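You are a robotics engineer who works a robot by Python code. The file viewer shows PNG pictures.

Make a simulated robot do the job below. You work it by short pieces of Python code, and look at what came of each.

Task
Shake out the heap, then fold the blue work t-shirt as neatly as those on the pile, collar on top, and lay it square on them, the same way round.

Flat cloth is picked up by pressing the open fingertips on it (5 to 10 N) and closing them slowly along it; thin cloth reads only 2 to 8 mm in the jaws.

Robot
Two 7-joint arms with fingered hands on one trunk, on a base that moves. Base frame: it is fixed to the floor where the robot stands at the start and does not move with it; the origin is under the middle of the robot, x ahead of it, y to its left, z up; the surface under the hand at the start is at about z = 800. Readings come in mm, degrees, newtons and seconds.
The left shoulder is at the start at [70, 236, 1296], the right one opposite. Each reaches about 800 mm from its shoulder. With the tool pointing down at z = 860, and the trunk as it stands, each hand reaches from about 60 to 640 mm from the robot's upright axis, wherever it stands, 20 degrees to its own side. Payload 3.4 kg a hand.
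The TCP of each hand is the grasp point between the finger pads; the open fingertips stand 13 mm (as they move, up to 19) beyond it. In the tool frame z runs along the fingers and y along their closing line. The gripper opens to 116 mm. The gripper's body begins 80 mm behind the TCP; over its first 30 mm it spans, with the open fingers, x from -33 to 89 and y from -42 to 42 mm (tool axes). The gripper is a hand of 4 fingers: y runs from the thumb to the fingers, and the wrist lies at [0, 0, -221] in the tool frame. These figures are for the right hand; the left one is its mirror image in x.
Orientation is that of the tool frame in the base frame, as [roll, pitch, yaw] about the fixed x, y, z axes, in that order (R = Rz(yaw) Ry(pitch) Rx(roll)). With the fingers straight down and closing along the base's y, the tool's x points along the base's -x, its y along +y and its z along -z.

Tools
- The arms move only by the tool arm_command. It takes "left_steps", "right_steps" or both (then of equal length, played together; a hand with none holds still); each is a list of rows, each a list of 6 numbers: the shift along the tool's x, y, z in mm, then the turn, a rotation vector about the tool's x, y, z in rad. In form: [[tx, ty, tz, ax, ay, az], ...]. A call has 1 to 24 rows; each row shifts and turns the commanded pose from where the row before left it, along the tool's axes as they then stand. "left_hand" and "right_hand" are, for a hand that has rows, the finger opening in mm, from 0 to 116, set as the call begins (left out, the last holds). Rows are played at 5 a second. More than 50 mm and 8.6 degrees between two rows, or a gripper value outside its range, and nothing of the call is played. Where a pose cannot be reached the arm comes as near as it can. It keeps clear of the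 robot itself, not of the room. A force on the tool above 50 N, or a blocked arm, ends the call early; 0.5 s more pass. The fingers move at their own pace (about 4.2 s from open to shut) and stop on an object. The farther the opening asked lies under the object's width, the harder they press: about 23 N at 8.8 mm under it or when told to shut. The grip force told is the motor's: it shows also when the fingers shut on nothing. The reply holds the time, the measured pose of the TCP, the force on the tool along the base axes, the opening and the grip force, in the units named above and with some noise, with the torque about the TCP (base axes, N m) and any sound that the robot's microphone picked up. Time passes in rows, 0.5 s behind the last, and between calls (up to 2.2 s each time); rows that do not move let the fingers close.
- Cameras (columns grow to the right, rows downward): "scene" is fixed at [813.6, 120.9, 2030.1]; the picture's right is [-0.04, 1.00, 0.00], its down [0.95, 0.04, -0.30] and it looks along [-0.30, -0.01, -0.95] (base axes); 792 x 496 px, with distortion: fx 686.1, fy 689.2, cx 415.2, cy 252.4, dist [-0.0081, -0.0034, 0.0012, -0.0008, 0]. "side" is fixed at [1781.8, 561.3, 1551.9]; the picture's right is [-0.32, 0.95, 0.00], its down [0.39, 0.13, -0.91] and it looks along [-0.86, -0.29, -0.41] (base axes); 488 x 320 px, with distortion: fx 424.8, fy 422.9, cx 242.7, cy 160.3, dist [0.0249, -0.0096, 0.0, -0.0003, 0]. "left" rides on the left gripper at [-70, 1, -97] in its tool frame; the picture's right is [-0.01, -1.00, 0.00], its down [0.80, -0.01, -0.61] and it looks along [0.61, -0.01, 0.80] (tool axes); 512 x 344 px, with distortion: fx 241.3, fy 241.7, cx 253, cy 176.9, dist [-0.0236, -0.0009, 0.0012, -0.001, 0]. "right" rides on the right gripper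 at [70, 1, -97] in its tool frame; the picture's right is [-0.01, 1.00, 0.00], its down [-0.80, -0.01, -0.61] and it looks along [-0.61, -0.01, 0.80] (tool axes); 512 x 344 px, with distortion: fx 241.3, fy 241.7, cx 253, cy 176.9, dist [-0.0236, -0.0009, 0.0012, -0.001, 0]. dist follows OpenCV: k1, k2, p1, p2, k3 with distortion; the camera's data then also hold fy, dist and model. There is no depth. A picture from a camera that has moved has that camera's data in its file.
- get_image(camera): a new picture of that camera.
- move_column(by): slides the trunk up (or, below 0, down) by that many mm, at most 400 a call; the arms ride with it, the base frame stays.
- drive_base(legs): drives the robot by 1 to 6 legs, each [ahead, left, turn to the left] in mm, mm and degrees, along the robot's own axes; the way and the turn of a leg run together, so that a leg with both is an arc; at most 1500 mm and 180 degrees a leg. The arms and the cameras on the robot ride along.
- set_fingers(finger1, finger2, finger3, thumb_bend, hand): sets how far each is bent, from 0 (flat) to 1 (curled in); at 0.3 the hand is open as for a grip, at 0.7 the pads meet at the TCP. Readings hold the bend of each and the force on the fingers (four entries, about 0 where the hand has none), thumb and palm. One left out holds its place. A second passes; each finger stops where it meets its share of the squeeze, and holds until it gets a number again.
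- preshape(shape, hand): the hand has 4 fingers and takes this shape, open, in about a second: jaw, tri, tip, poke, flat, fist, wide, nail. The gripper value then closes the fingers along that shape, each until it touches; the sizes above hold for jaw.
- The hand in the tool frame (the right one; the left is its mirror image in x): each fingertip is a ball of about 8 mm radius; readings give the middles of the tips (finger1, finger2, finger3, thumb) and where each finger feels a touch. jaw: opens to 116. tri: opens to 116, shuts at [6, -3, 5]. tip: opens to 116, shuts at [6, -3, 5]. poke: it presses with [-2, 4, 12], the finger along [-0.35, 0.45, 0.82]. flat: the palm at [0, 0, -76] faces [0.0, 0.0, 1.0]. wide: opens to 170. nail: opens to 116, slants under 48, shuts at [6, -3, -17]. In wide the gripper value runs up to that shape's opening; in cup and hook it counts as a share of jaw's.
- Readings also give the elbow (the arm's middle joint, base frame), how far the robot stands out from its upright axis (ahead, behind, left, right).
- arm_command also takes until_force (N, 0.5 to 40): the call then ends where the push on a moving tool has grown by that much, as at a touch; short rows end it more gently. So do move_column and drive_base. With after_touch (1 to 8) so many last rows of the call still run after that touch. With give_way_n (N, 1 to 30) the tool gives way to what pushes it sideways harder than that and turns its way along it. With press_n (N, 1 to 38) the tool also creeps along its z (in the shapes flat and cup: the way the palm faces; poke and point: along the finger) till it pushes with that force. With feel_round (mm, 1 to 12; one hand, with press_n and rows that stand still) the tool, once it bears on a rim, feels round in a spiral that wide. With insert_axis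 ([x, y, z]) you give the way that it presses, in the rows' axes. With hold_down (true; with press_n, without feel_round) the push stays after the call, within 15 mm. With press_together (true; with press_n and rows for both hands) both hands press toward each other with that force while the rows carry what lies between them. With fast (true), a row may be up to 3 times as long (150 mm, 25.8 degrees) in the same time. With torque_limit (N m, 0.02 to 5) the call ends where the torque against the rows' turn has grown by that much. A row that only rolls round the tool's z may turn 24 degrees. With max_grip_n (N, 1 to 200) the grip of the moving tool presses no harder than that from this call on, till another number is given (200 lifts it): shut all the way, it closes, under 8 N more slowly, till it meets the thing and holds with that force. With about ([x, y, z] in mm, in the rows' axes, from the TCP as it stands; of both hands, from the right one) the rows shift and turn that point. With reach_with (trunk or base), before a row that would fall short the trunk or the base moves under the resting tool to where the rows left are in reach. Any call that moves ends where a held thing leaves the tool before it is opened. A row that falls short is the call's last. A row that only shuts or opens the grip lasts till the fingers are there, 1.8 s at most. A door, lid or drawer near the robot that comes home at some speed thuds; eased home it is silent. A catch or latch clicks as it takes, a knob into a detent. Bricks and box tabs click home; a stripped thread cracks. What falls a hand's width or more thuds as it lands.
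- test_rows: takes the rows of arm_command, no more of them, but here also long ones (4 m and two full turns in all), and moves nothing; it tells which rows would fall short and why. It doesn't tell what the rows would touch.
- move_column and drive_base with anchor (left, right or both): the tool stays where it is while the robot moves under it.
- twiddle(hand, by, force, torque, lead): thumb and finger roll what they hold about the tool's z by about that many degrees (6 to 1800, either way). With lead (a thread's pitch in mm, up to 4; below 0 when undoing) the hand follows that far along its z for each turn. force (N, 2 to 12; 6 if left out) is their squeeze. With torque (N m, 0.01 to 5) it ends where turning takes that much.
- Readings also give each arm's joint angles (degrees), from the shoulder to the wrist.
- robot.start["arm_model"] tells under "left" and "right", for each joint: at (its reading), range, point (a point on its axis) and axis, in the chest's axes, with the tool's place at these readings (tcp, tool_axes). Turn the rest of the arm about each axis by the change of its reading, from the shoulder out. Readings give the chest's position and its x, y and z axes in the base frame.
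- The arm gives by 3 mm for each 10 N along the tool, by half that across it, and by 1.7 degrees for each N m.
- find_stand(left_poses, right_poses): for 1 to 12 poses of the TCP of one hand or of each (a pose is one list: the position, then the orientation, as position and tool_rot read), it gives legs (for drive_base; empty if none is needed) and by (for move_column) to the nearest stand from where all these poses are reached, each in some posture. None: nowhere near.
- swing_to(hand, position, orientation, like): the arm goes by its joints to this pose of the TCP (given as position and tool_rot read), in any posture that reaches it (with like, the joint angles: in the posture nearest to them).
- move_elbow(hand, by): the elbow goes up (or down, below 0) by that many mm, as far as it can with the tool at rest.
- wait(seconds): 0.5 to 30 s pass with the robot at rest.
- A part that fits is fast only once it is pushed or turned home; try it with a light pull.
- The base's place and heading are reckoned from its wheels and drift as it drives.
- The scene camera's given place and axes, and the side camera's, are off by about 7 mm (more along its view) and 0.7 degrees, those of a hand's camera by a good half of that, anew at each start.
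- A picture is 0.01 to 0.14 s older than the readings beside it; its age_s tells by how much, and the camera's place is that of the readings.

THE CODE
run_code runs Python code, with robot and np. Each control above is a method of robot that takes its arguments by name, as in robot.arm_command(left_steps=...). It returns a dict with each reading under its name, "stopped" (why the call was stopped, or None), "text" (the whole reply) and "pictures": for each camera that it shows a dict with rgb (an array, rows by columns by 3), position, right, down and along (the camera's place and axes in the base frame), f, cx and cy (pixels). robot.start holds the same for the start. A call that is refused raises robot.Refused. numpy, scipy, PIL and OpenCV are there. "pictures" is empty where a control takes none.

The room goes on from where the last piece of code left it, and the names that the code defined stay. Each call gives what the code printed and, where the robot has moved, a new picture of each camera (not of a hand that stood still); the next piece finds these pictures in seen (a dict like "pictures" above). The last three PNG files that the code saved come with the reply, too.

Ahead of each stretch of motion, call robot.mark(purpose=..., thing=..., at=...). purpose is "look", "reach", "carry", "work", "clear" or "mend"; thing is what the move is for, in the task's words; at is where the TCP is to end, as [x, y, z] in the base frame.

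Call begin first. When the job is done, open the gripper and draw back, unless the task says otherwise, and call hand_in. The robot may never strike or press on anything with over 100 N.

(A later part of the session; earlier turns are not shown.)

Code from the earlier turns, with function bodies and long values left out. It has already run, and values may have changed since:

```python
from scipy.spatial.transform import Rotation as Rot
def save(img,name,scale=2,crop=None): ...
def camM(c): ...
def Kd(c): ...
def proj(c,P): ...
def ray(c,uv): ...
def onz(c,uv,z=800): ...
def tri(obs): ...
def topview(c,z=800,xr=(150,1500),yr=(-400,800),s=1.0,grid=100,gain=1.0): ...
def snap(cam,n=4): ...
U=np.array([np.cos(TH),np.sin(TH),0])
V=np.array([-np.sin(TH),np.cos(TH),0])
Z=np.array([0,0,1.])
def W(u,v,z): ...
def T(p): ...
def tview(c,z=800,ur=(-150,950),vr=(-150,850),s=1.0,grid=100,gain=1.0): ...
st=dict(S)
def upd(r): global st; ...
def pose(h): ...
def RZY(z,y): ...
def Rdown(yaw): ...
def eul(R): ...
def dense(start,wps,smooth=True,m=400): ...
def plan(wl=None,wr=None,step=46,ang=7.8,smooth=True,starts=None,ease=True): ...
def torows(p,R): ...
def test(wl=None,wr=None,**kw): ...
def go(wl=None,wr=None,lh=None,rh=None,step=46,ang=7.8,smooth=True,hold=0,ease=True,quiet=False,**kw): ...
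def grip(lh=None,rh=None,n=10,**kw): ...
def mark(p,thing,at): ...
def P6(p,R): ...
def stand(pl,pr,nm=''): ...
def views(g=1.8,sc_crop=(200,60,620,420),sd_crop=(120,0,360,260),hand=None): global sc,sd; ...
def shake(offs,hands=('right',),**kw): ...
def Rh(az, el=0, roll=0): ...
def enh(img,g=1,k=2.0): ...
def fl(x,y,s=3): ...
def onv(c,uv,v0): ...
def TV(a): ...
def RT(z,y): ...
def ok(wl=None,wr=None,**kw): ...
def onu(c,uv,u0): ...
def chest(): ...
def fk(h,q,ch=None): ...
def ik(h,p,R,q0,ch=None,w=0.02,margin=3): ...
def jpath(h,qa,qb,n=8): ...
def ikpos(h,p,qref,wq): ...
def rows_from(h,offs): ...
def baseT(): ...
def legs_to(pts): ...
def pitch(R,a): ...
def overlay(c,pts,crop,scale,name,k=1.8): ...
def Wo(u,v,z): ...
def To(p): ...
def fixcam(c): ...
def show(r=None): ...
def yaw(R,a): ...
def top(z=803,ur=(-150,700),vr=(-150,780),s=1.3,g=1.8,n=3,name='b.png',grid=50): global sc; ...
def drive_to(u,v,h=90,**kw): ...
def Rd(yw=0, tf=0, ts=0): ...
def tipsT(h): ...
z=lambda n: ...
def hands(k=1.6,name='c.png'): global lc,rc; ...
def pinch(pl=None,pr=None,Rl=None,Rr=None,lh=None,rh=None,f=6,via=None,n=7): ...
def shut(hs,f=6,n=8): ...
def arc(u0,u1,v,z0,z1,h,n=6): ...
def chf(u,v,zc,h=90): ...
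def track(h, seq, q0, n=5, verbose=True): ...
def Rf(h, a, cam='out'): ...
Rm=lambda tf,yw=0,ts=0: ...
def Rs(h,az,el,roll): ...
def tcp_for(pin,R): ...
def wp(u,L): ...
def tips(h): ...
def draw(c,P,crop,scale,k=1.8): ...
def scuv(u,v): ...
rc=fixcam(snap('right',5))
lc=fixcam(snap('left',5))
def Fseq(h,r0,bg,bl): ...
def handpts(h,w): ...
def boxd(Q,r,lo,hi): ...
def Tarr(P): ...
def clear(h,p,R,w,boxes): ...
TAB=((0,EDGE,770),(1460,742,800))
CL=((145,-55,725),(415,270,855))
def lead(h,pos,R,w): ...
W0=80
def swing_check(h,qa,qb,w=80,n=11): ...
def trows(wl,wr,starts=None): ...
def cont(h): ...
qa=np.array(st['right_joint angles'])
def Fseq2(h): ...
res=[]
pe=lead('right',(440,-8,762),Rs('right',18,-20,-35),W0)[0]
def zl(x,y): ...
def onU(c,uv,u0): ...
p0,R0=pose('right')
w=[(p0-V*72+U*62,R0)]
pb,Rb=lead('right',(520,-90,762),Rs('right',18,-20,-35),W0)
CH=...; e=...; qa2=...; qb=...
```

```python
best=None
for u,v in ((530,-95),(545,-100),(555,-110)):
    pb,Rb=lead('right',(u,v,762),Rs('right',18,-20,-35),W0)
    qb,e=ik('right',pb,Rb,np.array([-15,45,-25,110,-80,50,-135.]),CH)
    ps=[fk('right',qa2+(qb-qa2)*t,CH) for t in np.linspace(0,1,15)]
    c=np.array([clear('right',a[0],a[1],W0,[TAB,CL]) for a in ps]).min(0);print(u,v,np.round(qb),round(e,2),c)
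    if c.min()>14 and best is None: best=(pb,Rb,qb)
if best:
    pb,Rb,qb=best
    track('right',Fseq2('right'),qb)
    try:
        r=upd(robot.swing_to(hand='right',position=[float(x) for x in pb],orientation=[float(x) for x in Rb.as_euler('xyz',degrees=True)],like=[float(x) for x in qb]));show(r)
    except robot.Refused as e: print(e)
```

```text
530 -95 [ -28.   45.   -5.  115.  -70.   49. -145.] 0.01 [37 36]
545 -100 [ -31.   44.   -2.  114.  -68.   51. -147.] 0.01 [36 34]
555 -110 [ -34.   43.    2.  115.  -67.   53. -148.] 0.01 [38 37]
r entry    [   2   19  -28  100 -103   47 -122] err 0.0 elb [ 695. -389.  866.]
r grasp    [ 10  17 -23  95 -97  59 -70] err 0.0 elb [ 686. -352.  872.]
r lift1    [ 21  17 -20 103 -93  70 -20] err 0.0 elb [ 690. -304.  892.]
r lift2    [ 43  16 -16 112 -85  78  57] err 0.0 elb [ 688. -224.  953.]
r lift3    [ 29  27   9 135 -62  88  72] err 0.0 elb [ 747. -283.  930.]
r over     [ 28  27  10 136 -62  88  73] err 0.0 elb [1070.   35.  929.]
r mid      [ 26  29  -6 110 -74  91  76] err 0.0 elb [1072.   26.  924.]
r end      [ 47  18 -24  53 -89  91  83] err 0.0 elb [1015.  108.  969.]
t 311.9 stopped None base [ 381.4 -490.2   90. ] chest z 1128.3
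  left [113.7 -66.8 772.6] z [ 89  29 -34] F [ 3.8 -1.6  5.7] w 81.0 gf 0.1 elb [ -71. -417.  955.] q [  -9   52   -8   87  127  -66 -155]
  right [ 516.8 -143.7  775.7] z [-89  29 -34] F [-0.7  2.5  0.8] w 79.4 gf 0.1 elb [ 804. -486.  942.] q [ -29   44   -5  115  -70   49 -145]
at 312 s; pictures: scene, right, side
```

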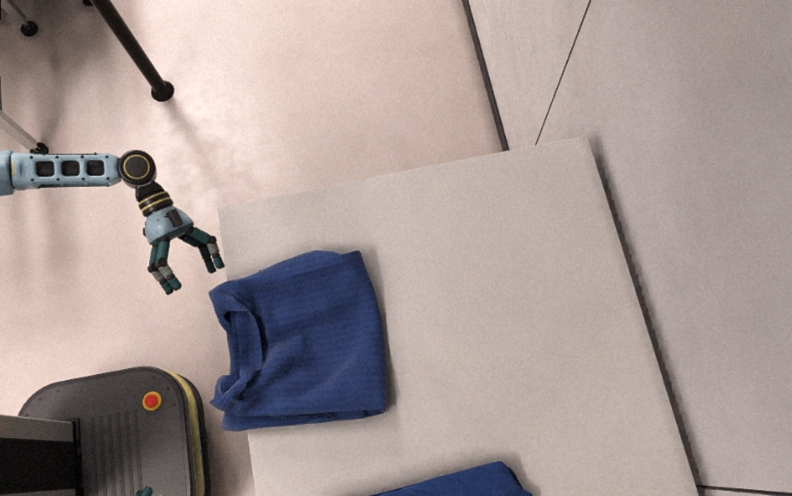

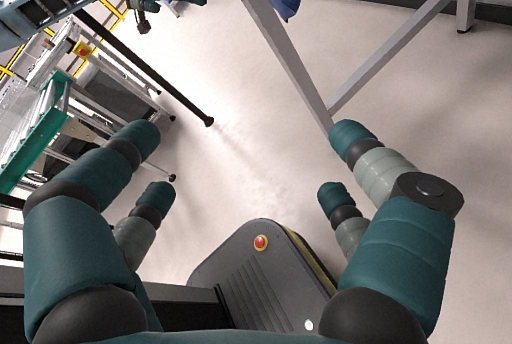

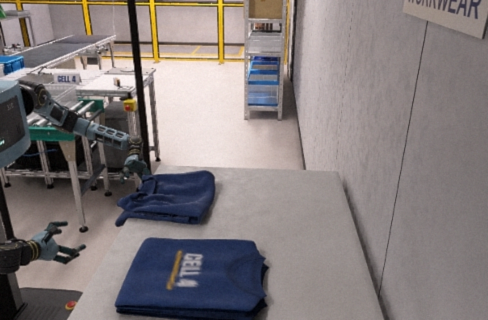

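```python
ORI=[(26,-15,-27),(30,-12,-22),(30,-12,-22),(28,-13,-24),(22,-14,-36),(15,-16,-62),(12,-18,-88)]
PL=[(112,-10,758),(138,0,756),(168,0,757),(172,-9,772),(176,-10,787),(180,-10,795),(181,-10,799)]
PR=[(470,-25,759),(425,2,757),(385,2,757),(378,-6,772),(372,-7,787),(366,-7,795),(364,-7,799)]
wl=[lead('left',p,Rs('left',*o),W0) for p,o in zip(PL,ORI)];wr=[lead('right',p,Rs('right',*o),W0) for p,o in zip(PR,ORI)]
P=plan(wl,wr,step=22,ang=6.5)
cl={'left':[clear('left',p,P['left'][1][i],W0,[((0,0,775),(1460,742,800))])[0] for i,p in enumerate(P['left'][0])],
    'right':[clear('right',p,P['right'][1][i],W0,[((0,3,775),(1460,742,800))])[0] for i,p in enumerate(P['right'][0])]}
print(cl)
if ok(wl,wr,step=22,ang=6.5) and min(min(v) for v in cl.values())>=0:
    mark('reach','blue work t-shirt: collar end, both corners',Wo(272,-25,840))
    go(wl,wr,step=22,ang=6.5)
    hands(k=1.3)
    top(g=2.3,n=2,ur=(50,500),vr=(-150,400),s=2.2)
```

```text
{'left': [15, 15, 15, 14, 13, 12, 11, 10, 9, 8, 5, 1, 2, 3, 3, 2, 2, 2, 2, 2, 2, 2], 'right': [91, 82, 65, 50, 36, 25, 16, 11, 8, 7, 5, 1, 2, 2, 3, 2, 2, 2, 2, 2, 2, 2]}
rows 21 ['every row is in reach']
t 316.6 stopped None base [ 381.4 -490.2   90. ] chest z 1127.7
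  left [192.4 -29.  845.7] z [ 93  20 -32] F [ 4.9 -1.   7.1] w 81.0 gf 0.1 elb [ -76. -369.  967.] q [  8  55 -22  95 127 -61 -89]
  right [351.  -25.7 845.9] z [-93  20 -31] F [0.3 0.9 1.1] w 79.4 gf 0.1 elb [ 710. -332.  884.] q [ 13  24 -30 102 -95  53 -63]
at 317 s; pictures: scene, right, left, side, c.png, b.png
```

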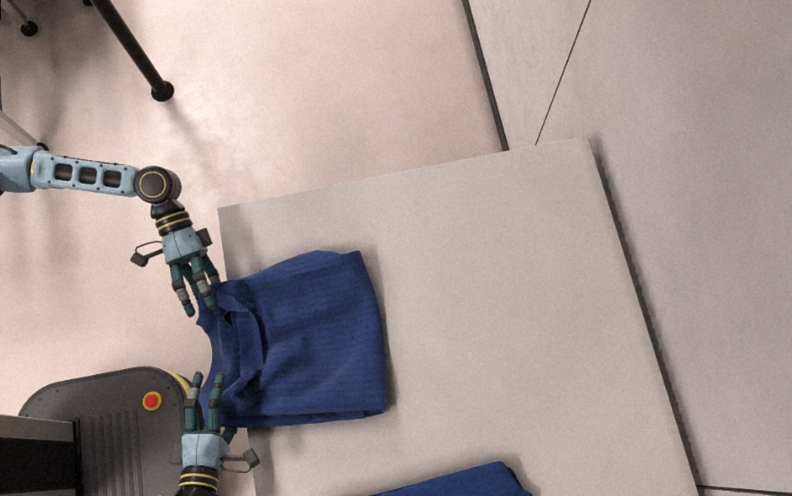

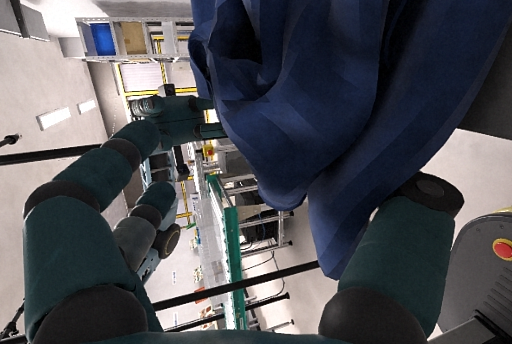

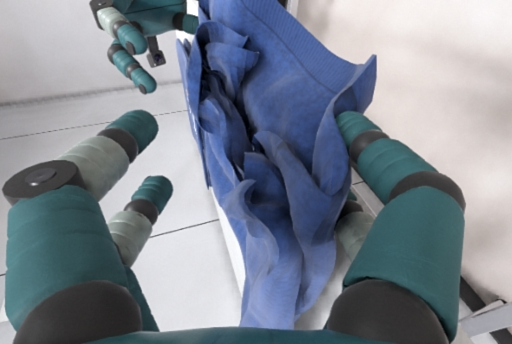

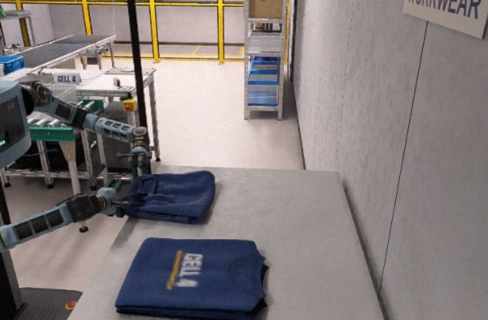

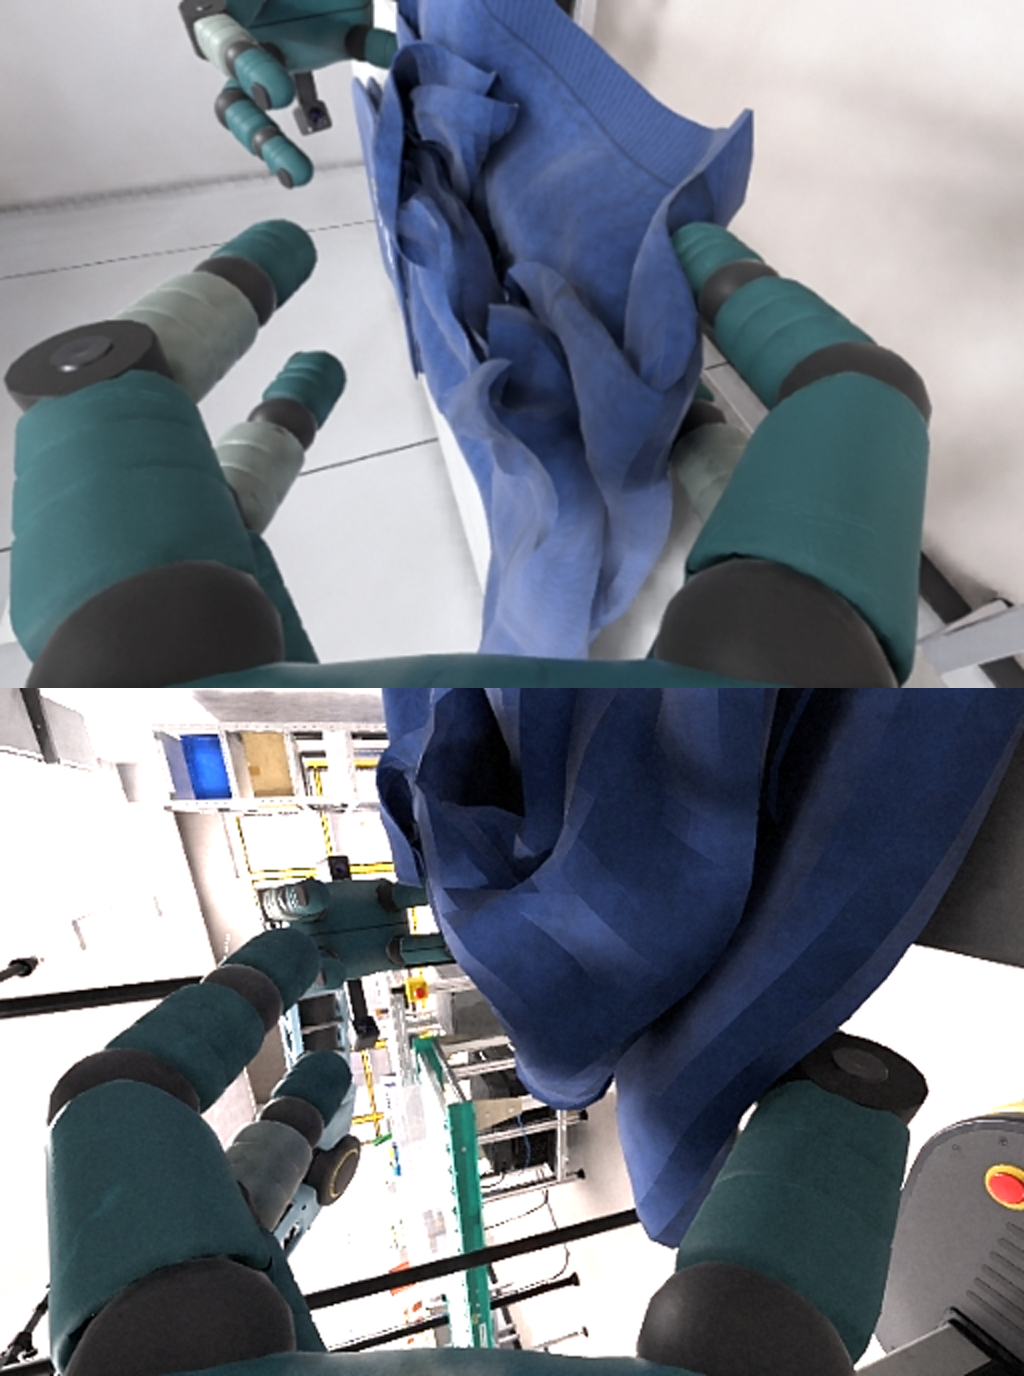

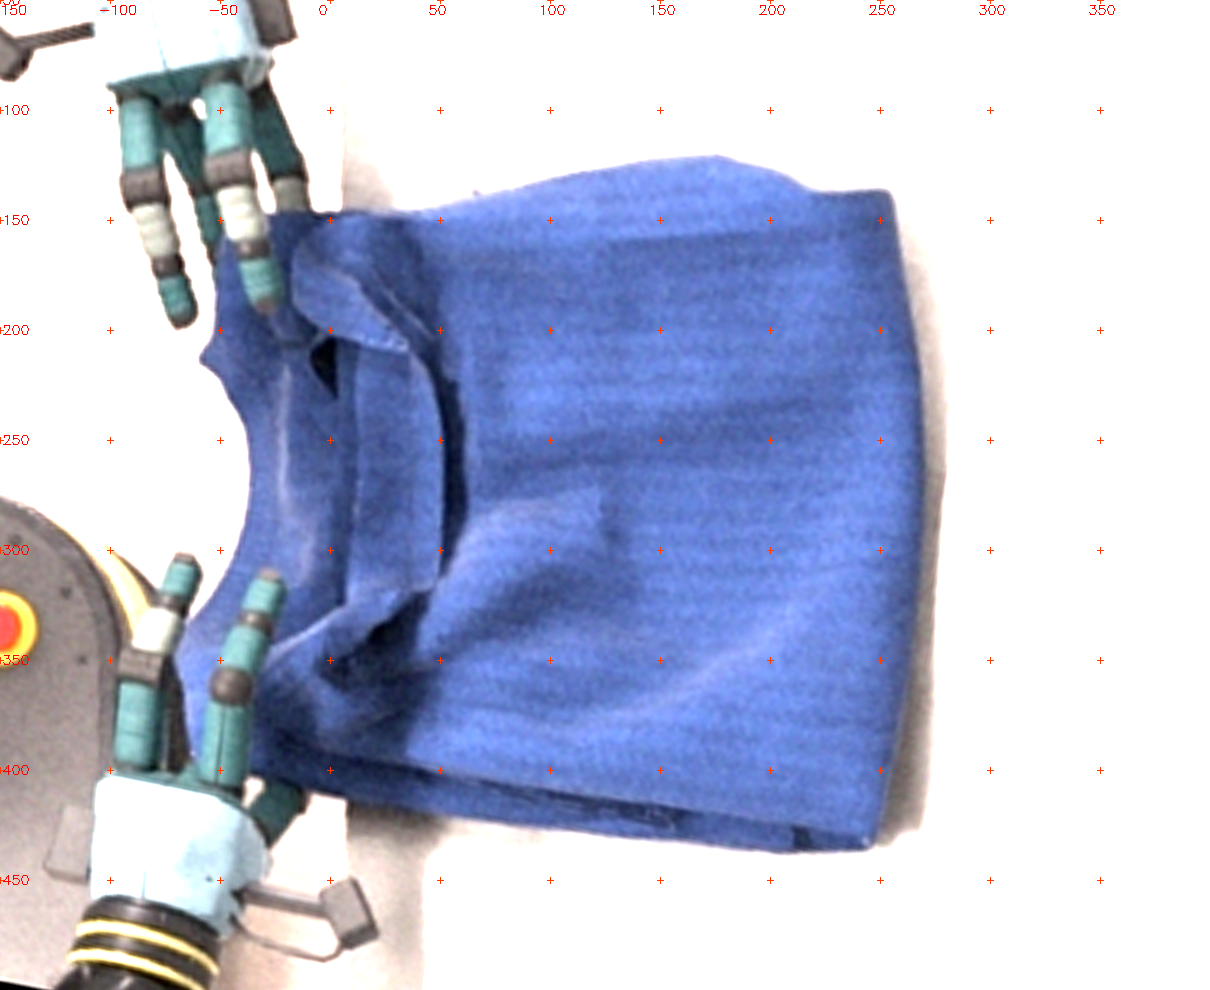

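```python
wl=[lead('left',(181,-10,812),Rs('left',11,-21,-90),W0),lead('left',(181,16,812),Rs('left',9,-25,-90),W0)]
wr=[lead('right',(365,-7,812),Rs('right',11,-21,-90),W0),lead('right',(366,4,812),Rs('right',9,-25,-90),W0)]
P=plan(wl,wr,step=9,ang=4)
cl={h:[clear(h,p,P[h][1][i],W0,[((0,0,775),(1460,742,800))])[0] for i,p in enumerate(P[h][0])] for h in P};print(cl)
if ok(wl,wr,step=9,ang=4):
    go(wl,wr,step=9,ang=4)
    hands(k=1.5)
    top(g=2.3,n=2,ur=(50,500),vr=(-150,400),s=2.2)
```

```text
{'left': [3, 3, 7, 5, 4, 4, 4], 'right': [-1, 0, 5, 5, 4, 4, 4]}
rows 6 ['every row is in reach']
t 318.2 stopped None base [ 381.4 -490.2   90. ] chest z 1127.7
  left [197.7  -1.  858.6] z [ 90  14 -42] F [ 4.7 -1.3  6.6] w 81.0 gf 0.1 elb [ -68. -332.  973.] q [ 21  53 -28  91 119 -66 -79]
  right [349.4 -12.5 858.9] z [-90  14 -42] F [0.2 0.7 1. ] w 79.4 gf 0.0 elb [ 711. -299.  898.] q [ 22  24 -33 100 -99  60 -53]
at 319 s; pictures: scene, right, left, side, c.png, b.png
```

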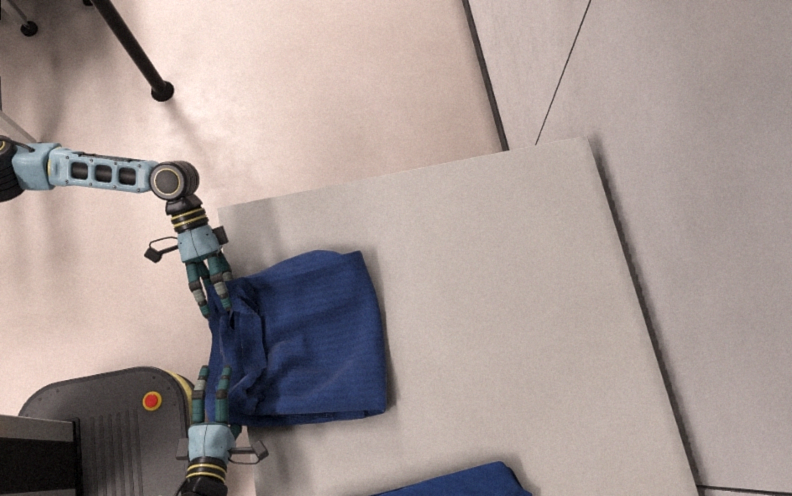

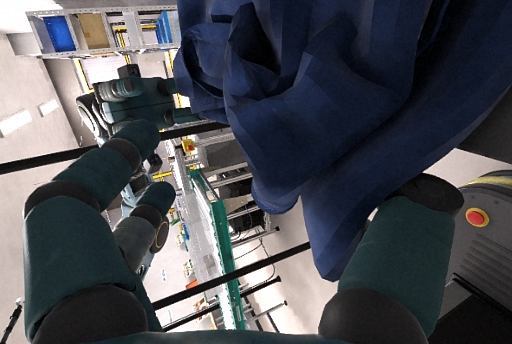

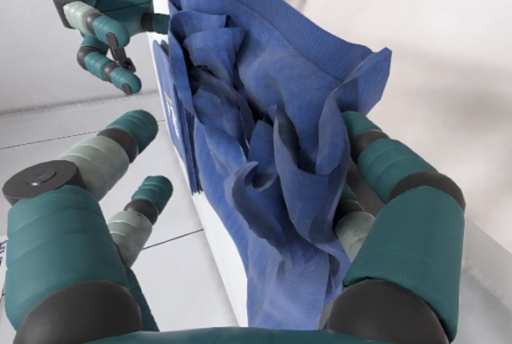

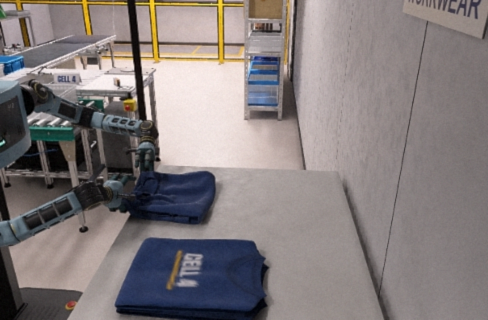

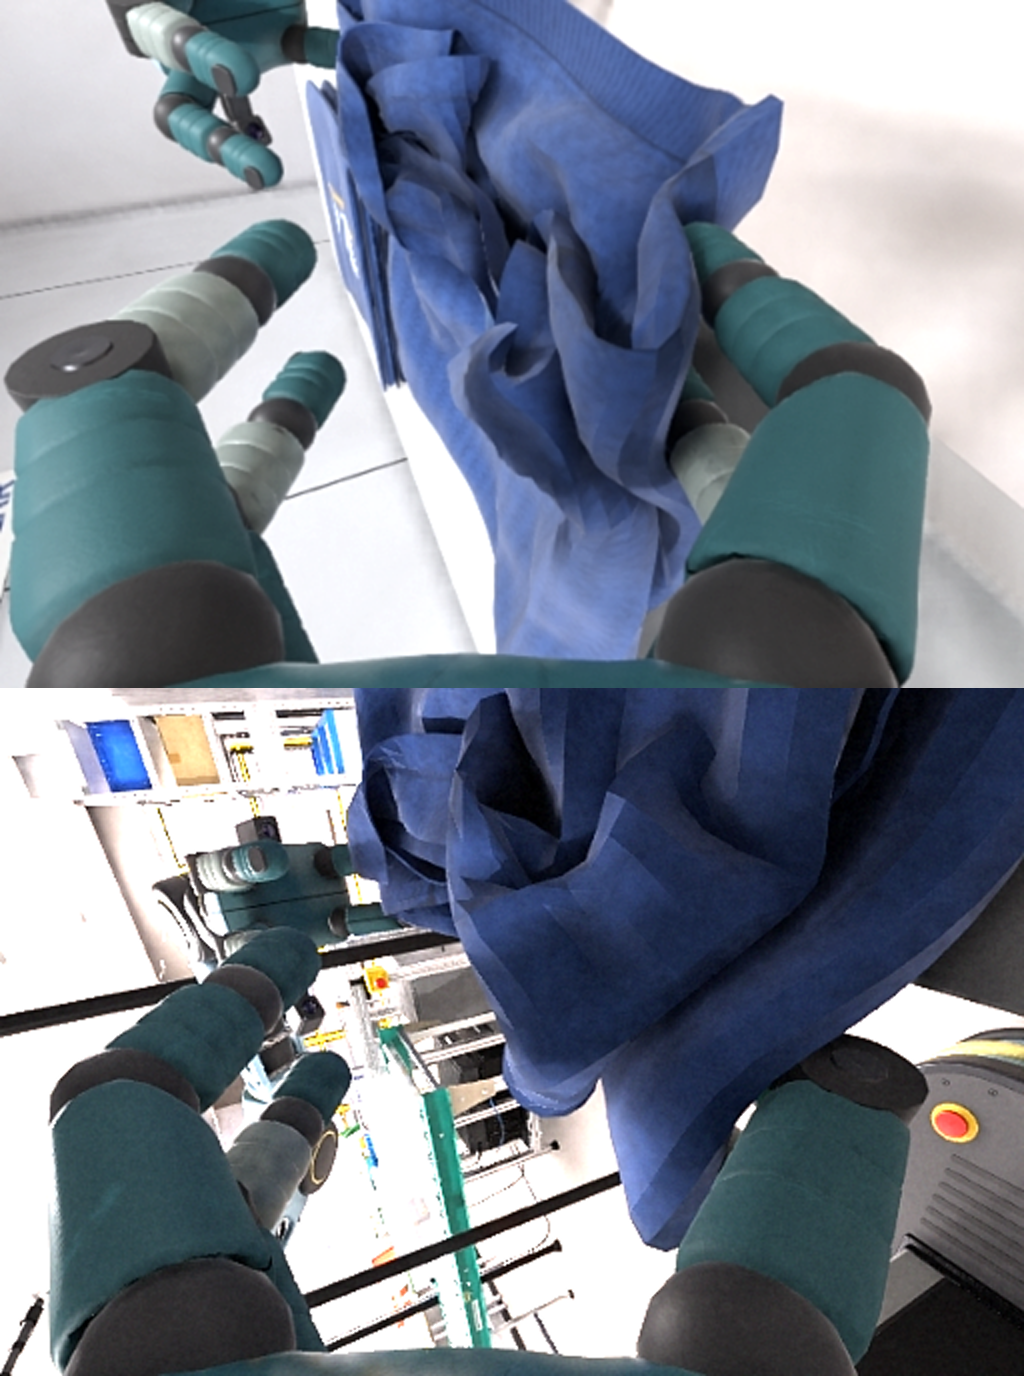

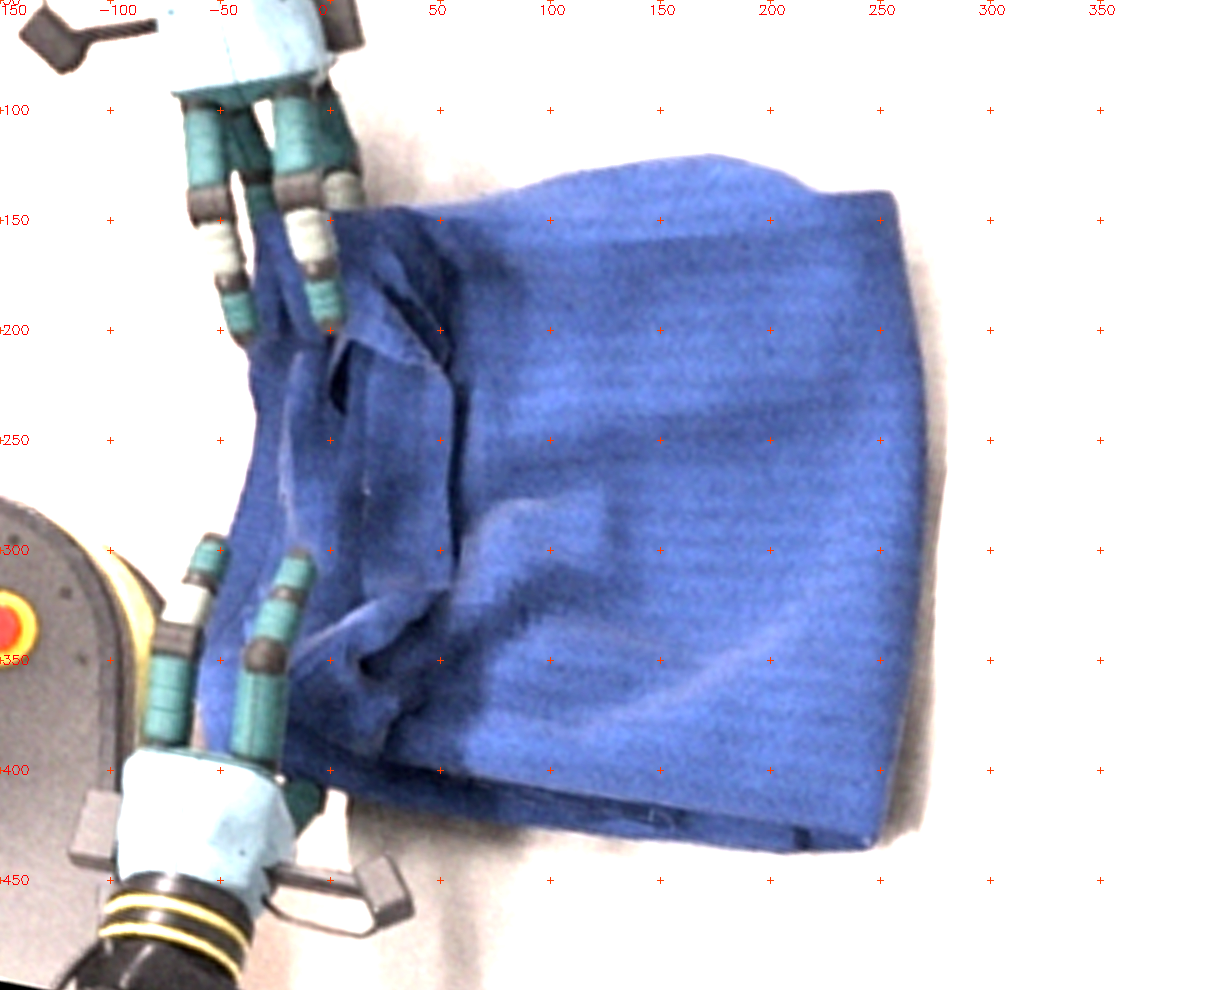

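```python
def closing_rows(h,seq):
    p,R=pose(h);ps=[p];Rr=[R]
    for pos,o,w in seq:
        a,b=lead(h,pos,Rs(h,*o),w);ps.append(a);Rr.append(b)
    return ps,Rot.concatenate(Rr)
N=17
ws=np.clip(80-5.3*(np.arange(1,N+1)-2.0),0,80)
k=np.arange(1,N+1)
sl=[((180,np.interp(i,[0,5],[16,24]),np.interp(i,[0,6,N],[812,815,827])),(9,-25,np.interp(i,[0,4,13,N],[-90,-108,-108,-96])),w) for i,w in zip(k,ws)]
sr=[((367,np.interp(i,[0,5],[4,6]),np.interp(i,[0,6,N],[812,815,827])),(9,-25,np.interp(i,[0,N],[-90,-96])),w) for i,w in zip(k,ws)]
pl_,Rl_=closing_rows('left',sl);pr_,Rr_=closing_rows('right',sr)
print([clear('left',pl_[i+1],Rl_[i+1],ws[i],[((0,0,775),(1460,742,800))])[0] for i in range(N)])
print([clear('right',pr_[i+1],Rr_[i+1],ws[i],[((0,0,775),(1460,742,800))])[0] for i in range(N)])
a=dict(left_steps=torows(pl_,Rl_),right_steps=torows(pr_,Rr_))
t=robot.test_rows(**a)['text'];print(t.split('\n')[0])
if 'every row is in reach' in t:
    mark('work','blue work t-shirt: grip the collar end through all layers',pl_[-1])
    r=upd(robot.arm_command(**a,left_hand=0,right_hand=0));show(r)
    hands(k=1.5)
    top(g=2.3,n=2,ur=(50,500),vr=(-150,400),s=2.2)
    print(st['left_fingertips'],st['right_fingertips'],st['left_finger forces'],st['right_finger forces'])
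```

```text
[4, 5, 6, 6, 6, 7, 8, 7, 7, 6, 6, 6, 6, 5, 5, 5, 4]
[4, 5, 6, 6, 6, 7, 8, 7, 6, 6, 6, 6, 6, 6, 6, 6, 6]
every row is in reach
t 322.9 stopped None base [ 381.4 -490.2   90. ] chest z 1127.6
  left [180.8   6.6 839.3] z [ 89  14 -42] F [ 5.5 -1.   6.9] w 0.0 gf 23.0 elb [ -65. -325.  972.] q [ 23  52 -30  85 120 -68 -78]
  right [366.2 -11.9 839.7] z [-90  15 -42] F [0.1 1.1 1.4] w 0.0 gf 23.0 elb [ 717. -308.  896.] q [ 19  25 -31  99 -97  59 -52]
[[-19.3, 11.2, 5.9], [19.0, 10.6, 5.5], [19.4, -10.0, 5.8], [-18.6, -5.3, 6.4]] [[19.1, 12.6, 6.2], [-18.8, 12.0, 4.7], [-19.4, -4.5, 5.4], [19.0, -7.9, 4.9]] [0.0, 0.0, 0.0, 0.0, 0.0, 0.1] [0.0, 0.0, 0.0, 0.0, 0.0, 0.0]
at 323 s; pictures: scene, right, left, side, c.png, b.png
```

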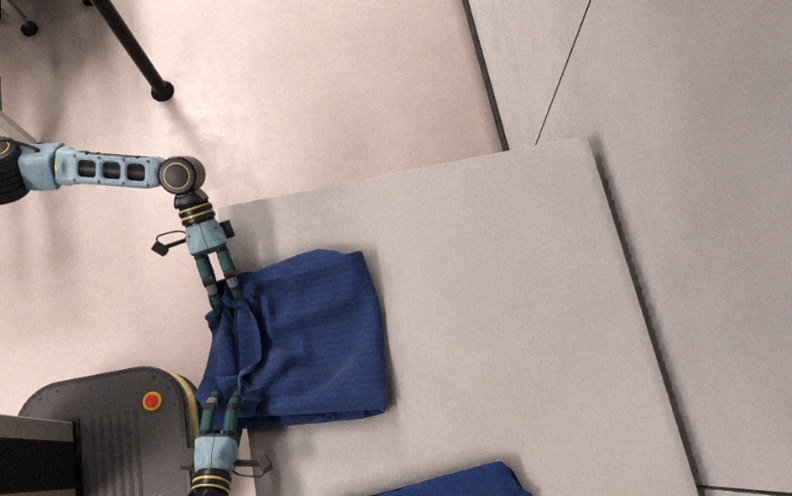

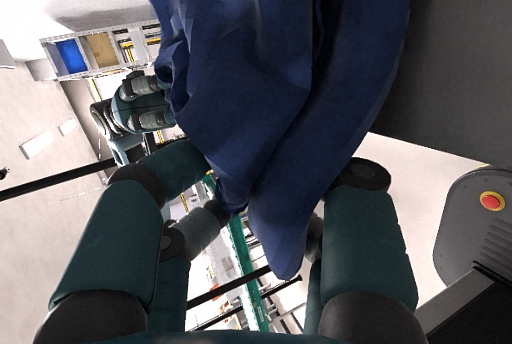

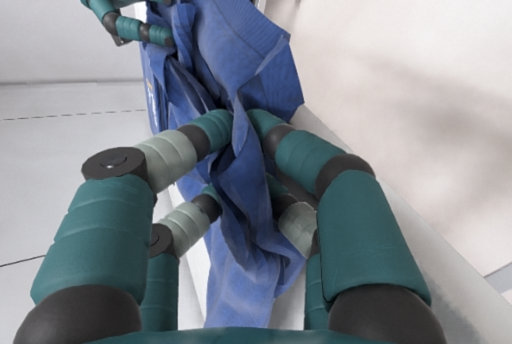

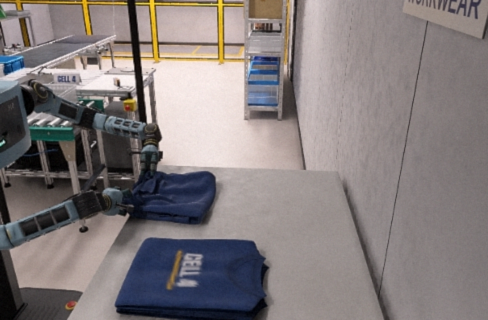

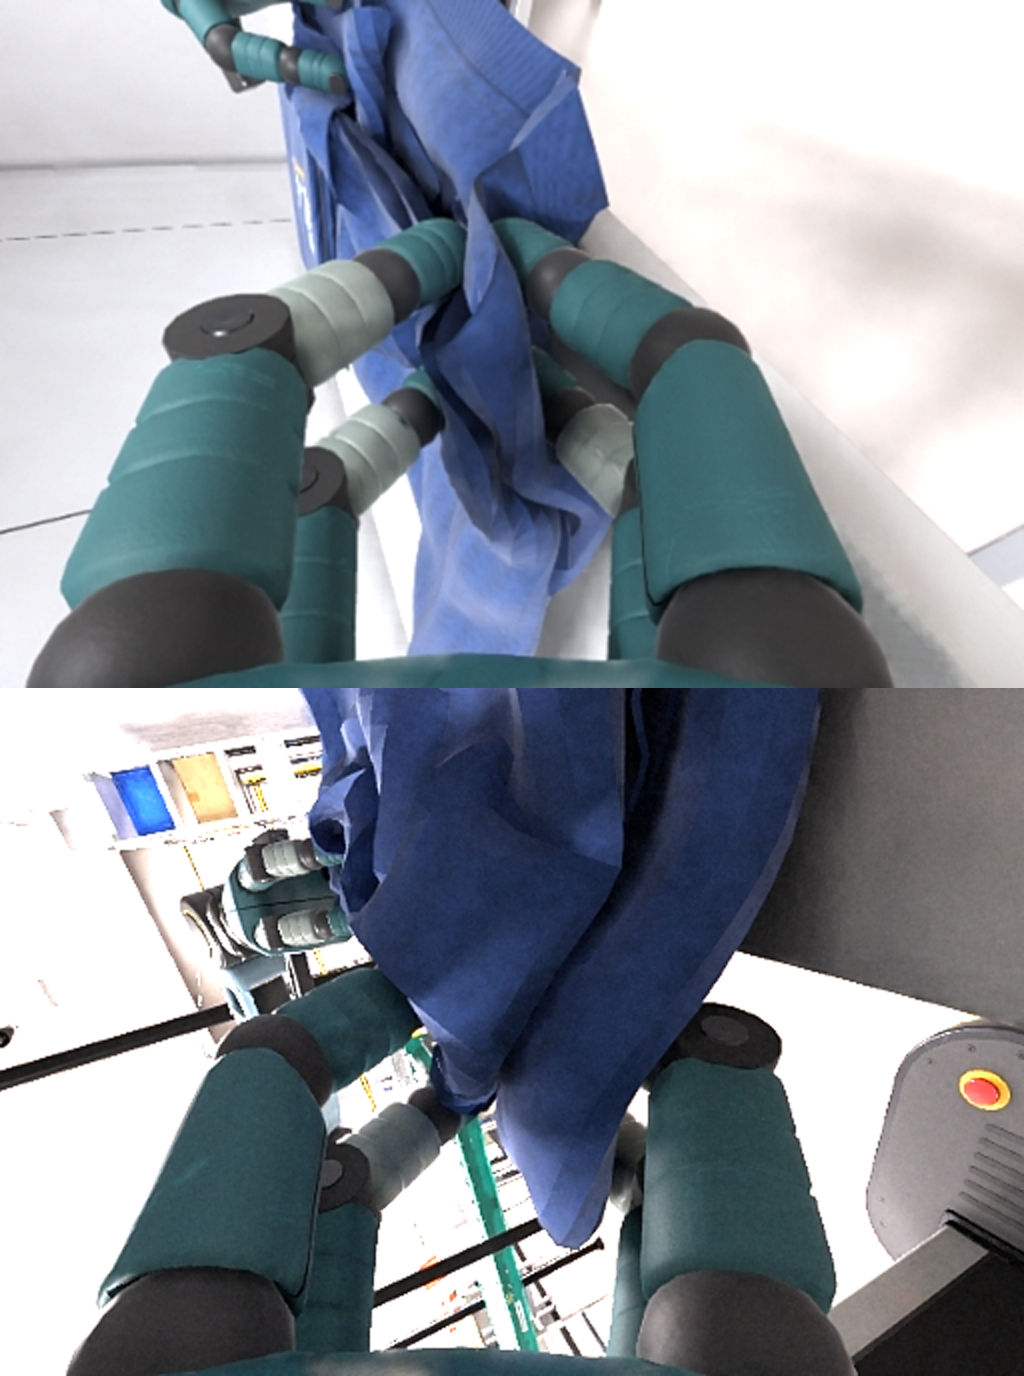

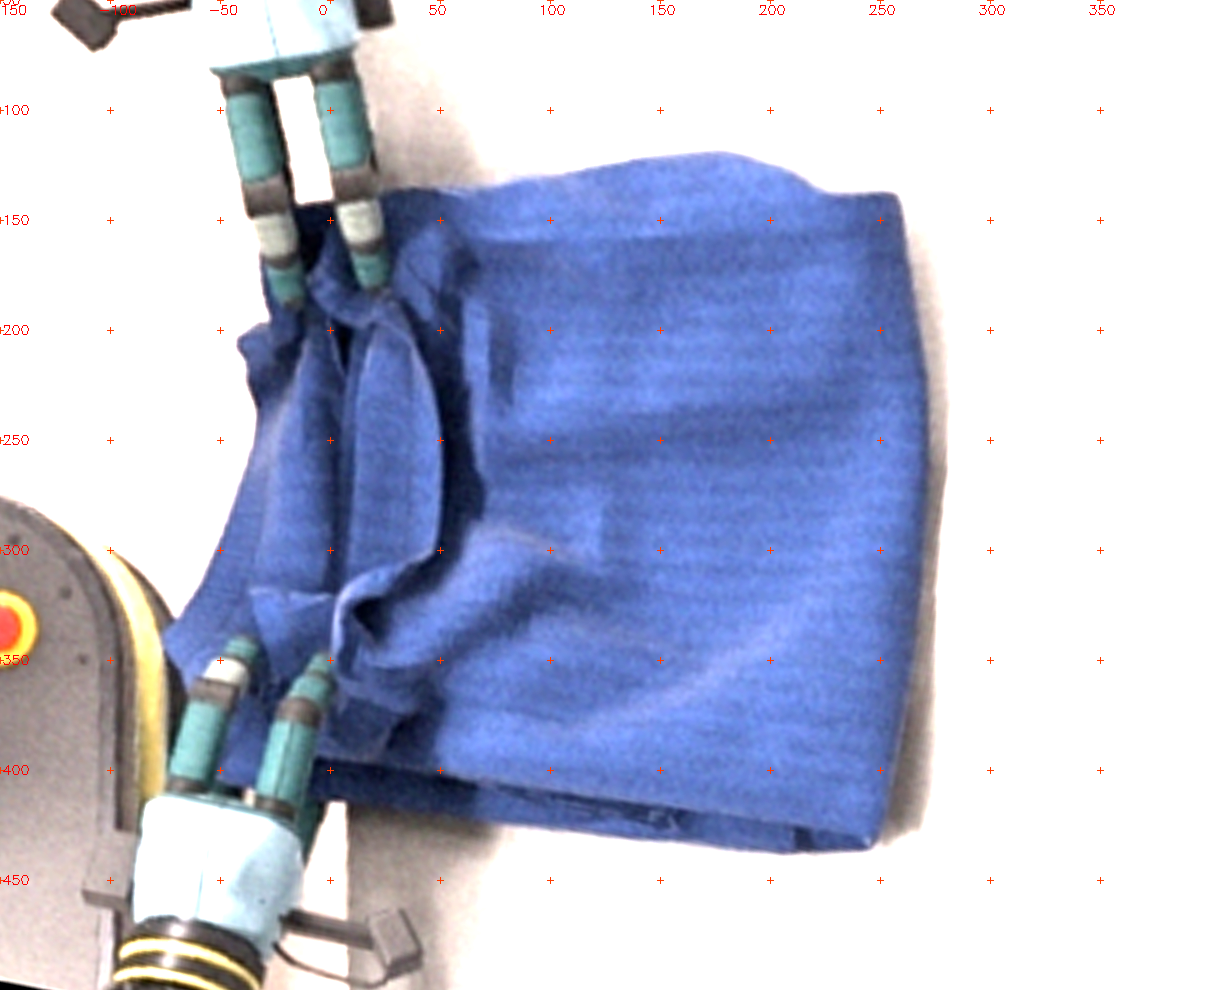

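```python
show()
def two(L,uc,hw=95):
    # L: (du,v,z,az,el,roll); both hands mirrored about uc+du
    return ([(Wo(uc+du-hw,v,zz),Rs('left',a,e,r_)) for du,v,zz,a,e,r_ in L],[(Wo(uc+du+hw,v,zz),Rs('right',a,e,r_)) for du,v,zz,a,e,r_ in L])
L1=[(0,5,890,7,-21,-118),(0,15,955,5,-16,-145),(0,15,1020,3,-13,-162)]
L2=[(0,0,1100,1,-11,-174),(15,-50,1160,0,-10,-180),(107,-195,1172,-3,-10,-180)]
wl,wr=two(L1,274);wl2,wr2=two(L2,274)
if ok(wl+wl2,wr+wr2,step=26):
    mark('carry','blue work t-shirt: lift the folded shirt',Wo(274,15,1020))
    go(wl,wr,step=22,ang=6.5)
    hands(k=1.5)
    sd=snap('side',3);save(enh(sd['rgb'],1,2.0),'a.png',7,(70,120,250,240))
    top(g=2.3,n=2,ur=(0,520),vr=(-200,400),s=2.0)
```

```text
t 322.9 stopped None base [ 381.4 -490.2   90. ] chest z 1127.6
  left [180.8   6.6 839.3] z [ 89  14 -42] F [ 5.5 -1.   6.9] w 0.0 gf 23.0 elb [ -65. -325.  972.] q [ 23  52 -30  85 120 -68 -78]
  right [366.2 -11.9 839.7] z [-90  15 -42] F [0.1 1.1 1.4] w 0.0 gf 23.0 elb [ 717. -308.  896.] q [ 19  25 -31  99 -97  59 -52]
rows 23 ['every row is in reach']
t 326.7 stopped None base [ 381.4 -490.2   90. ] chest z 1128.4
  left [ 179.1   14.9 1020.2] z [ 97   5 -23] F [4.6 0.9 5. ] w 0.0 gf 23.5 elb [ -82. -296. 1026.] q [ 41  58 -32  87 139 -76  -3]
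  right [ 368.3   15.  1019.8] z [-97   5 -22] F [ 1.6 -0.6  0.8] w 0.0 gf 23.0 elb [ 703. -243.  933.] q [ 35  21 -23  98 -83  71  22]
at 327 s; pictures: scene, right, left, side, c.png, a.png, b.png
```

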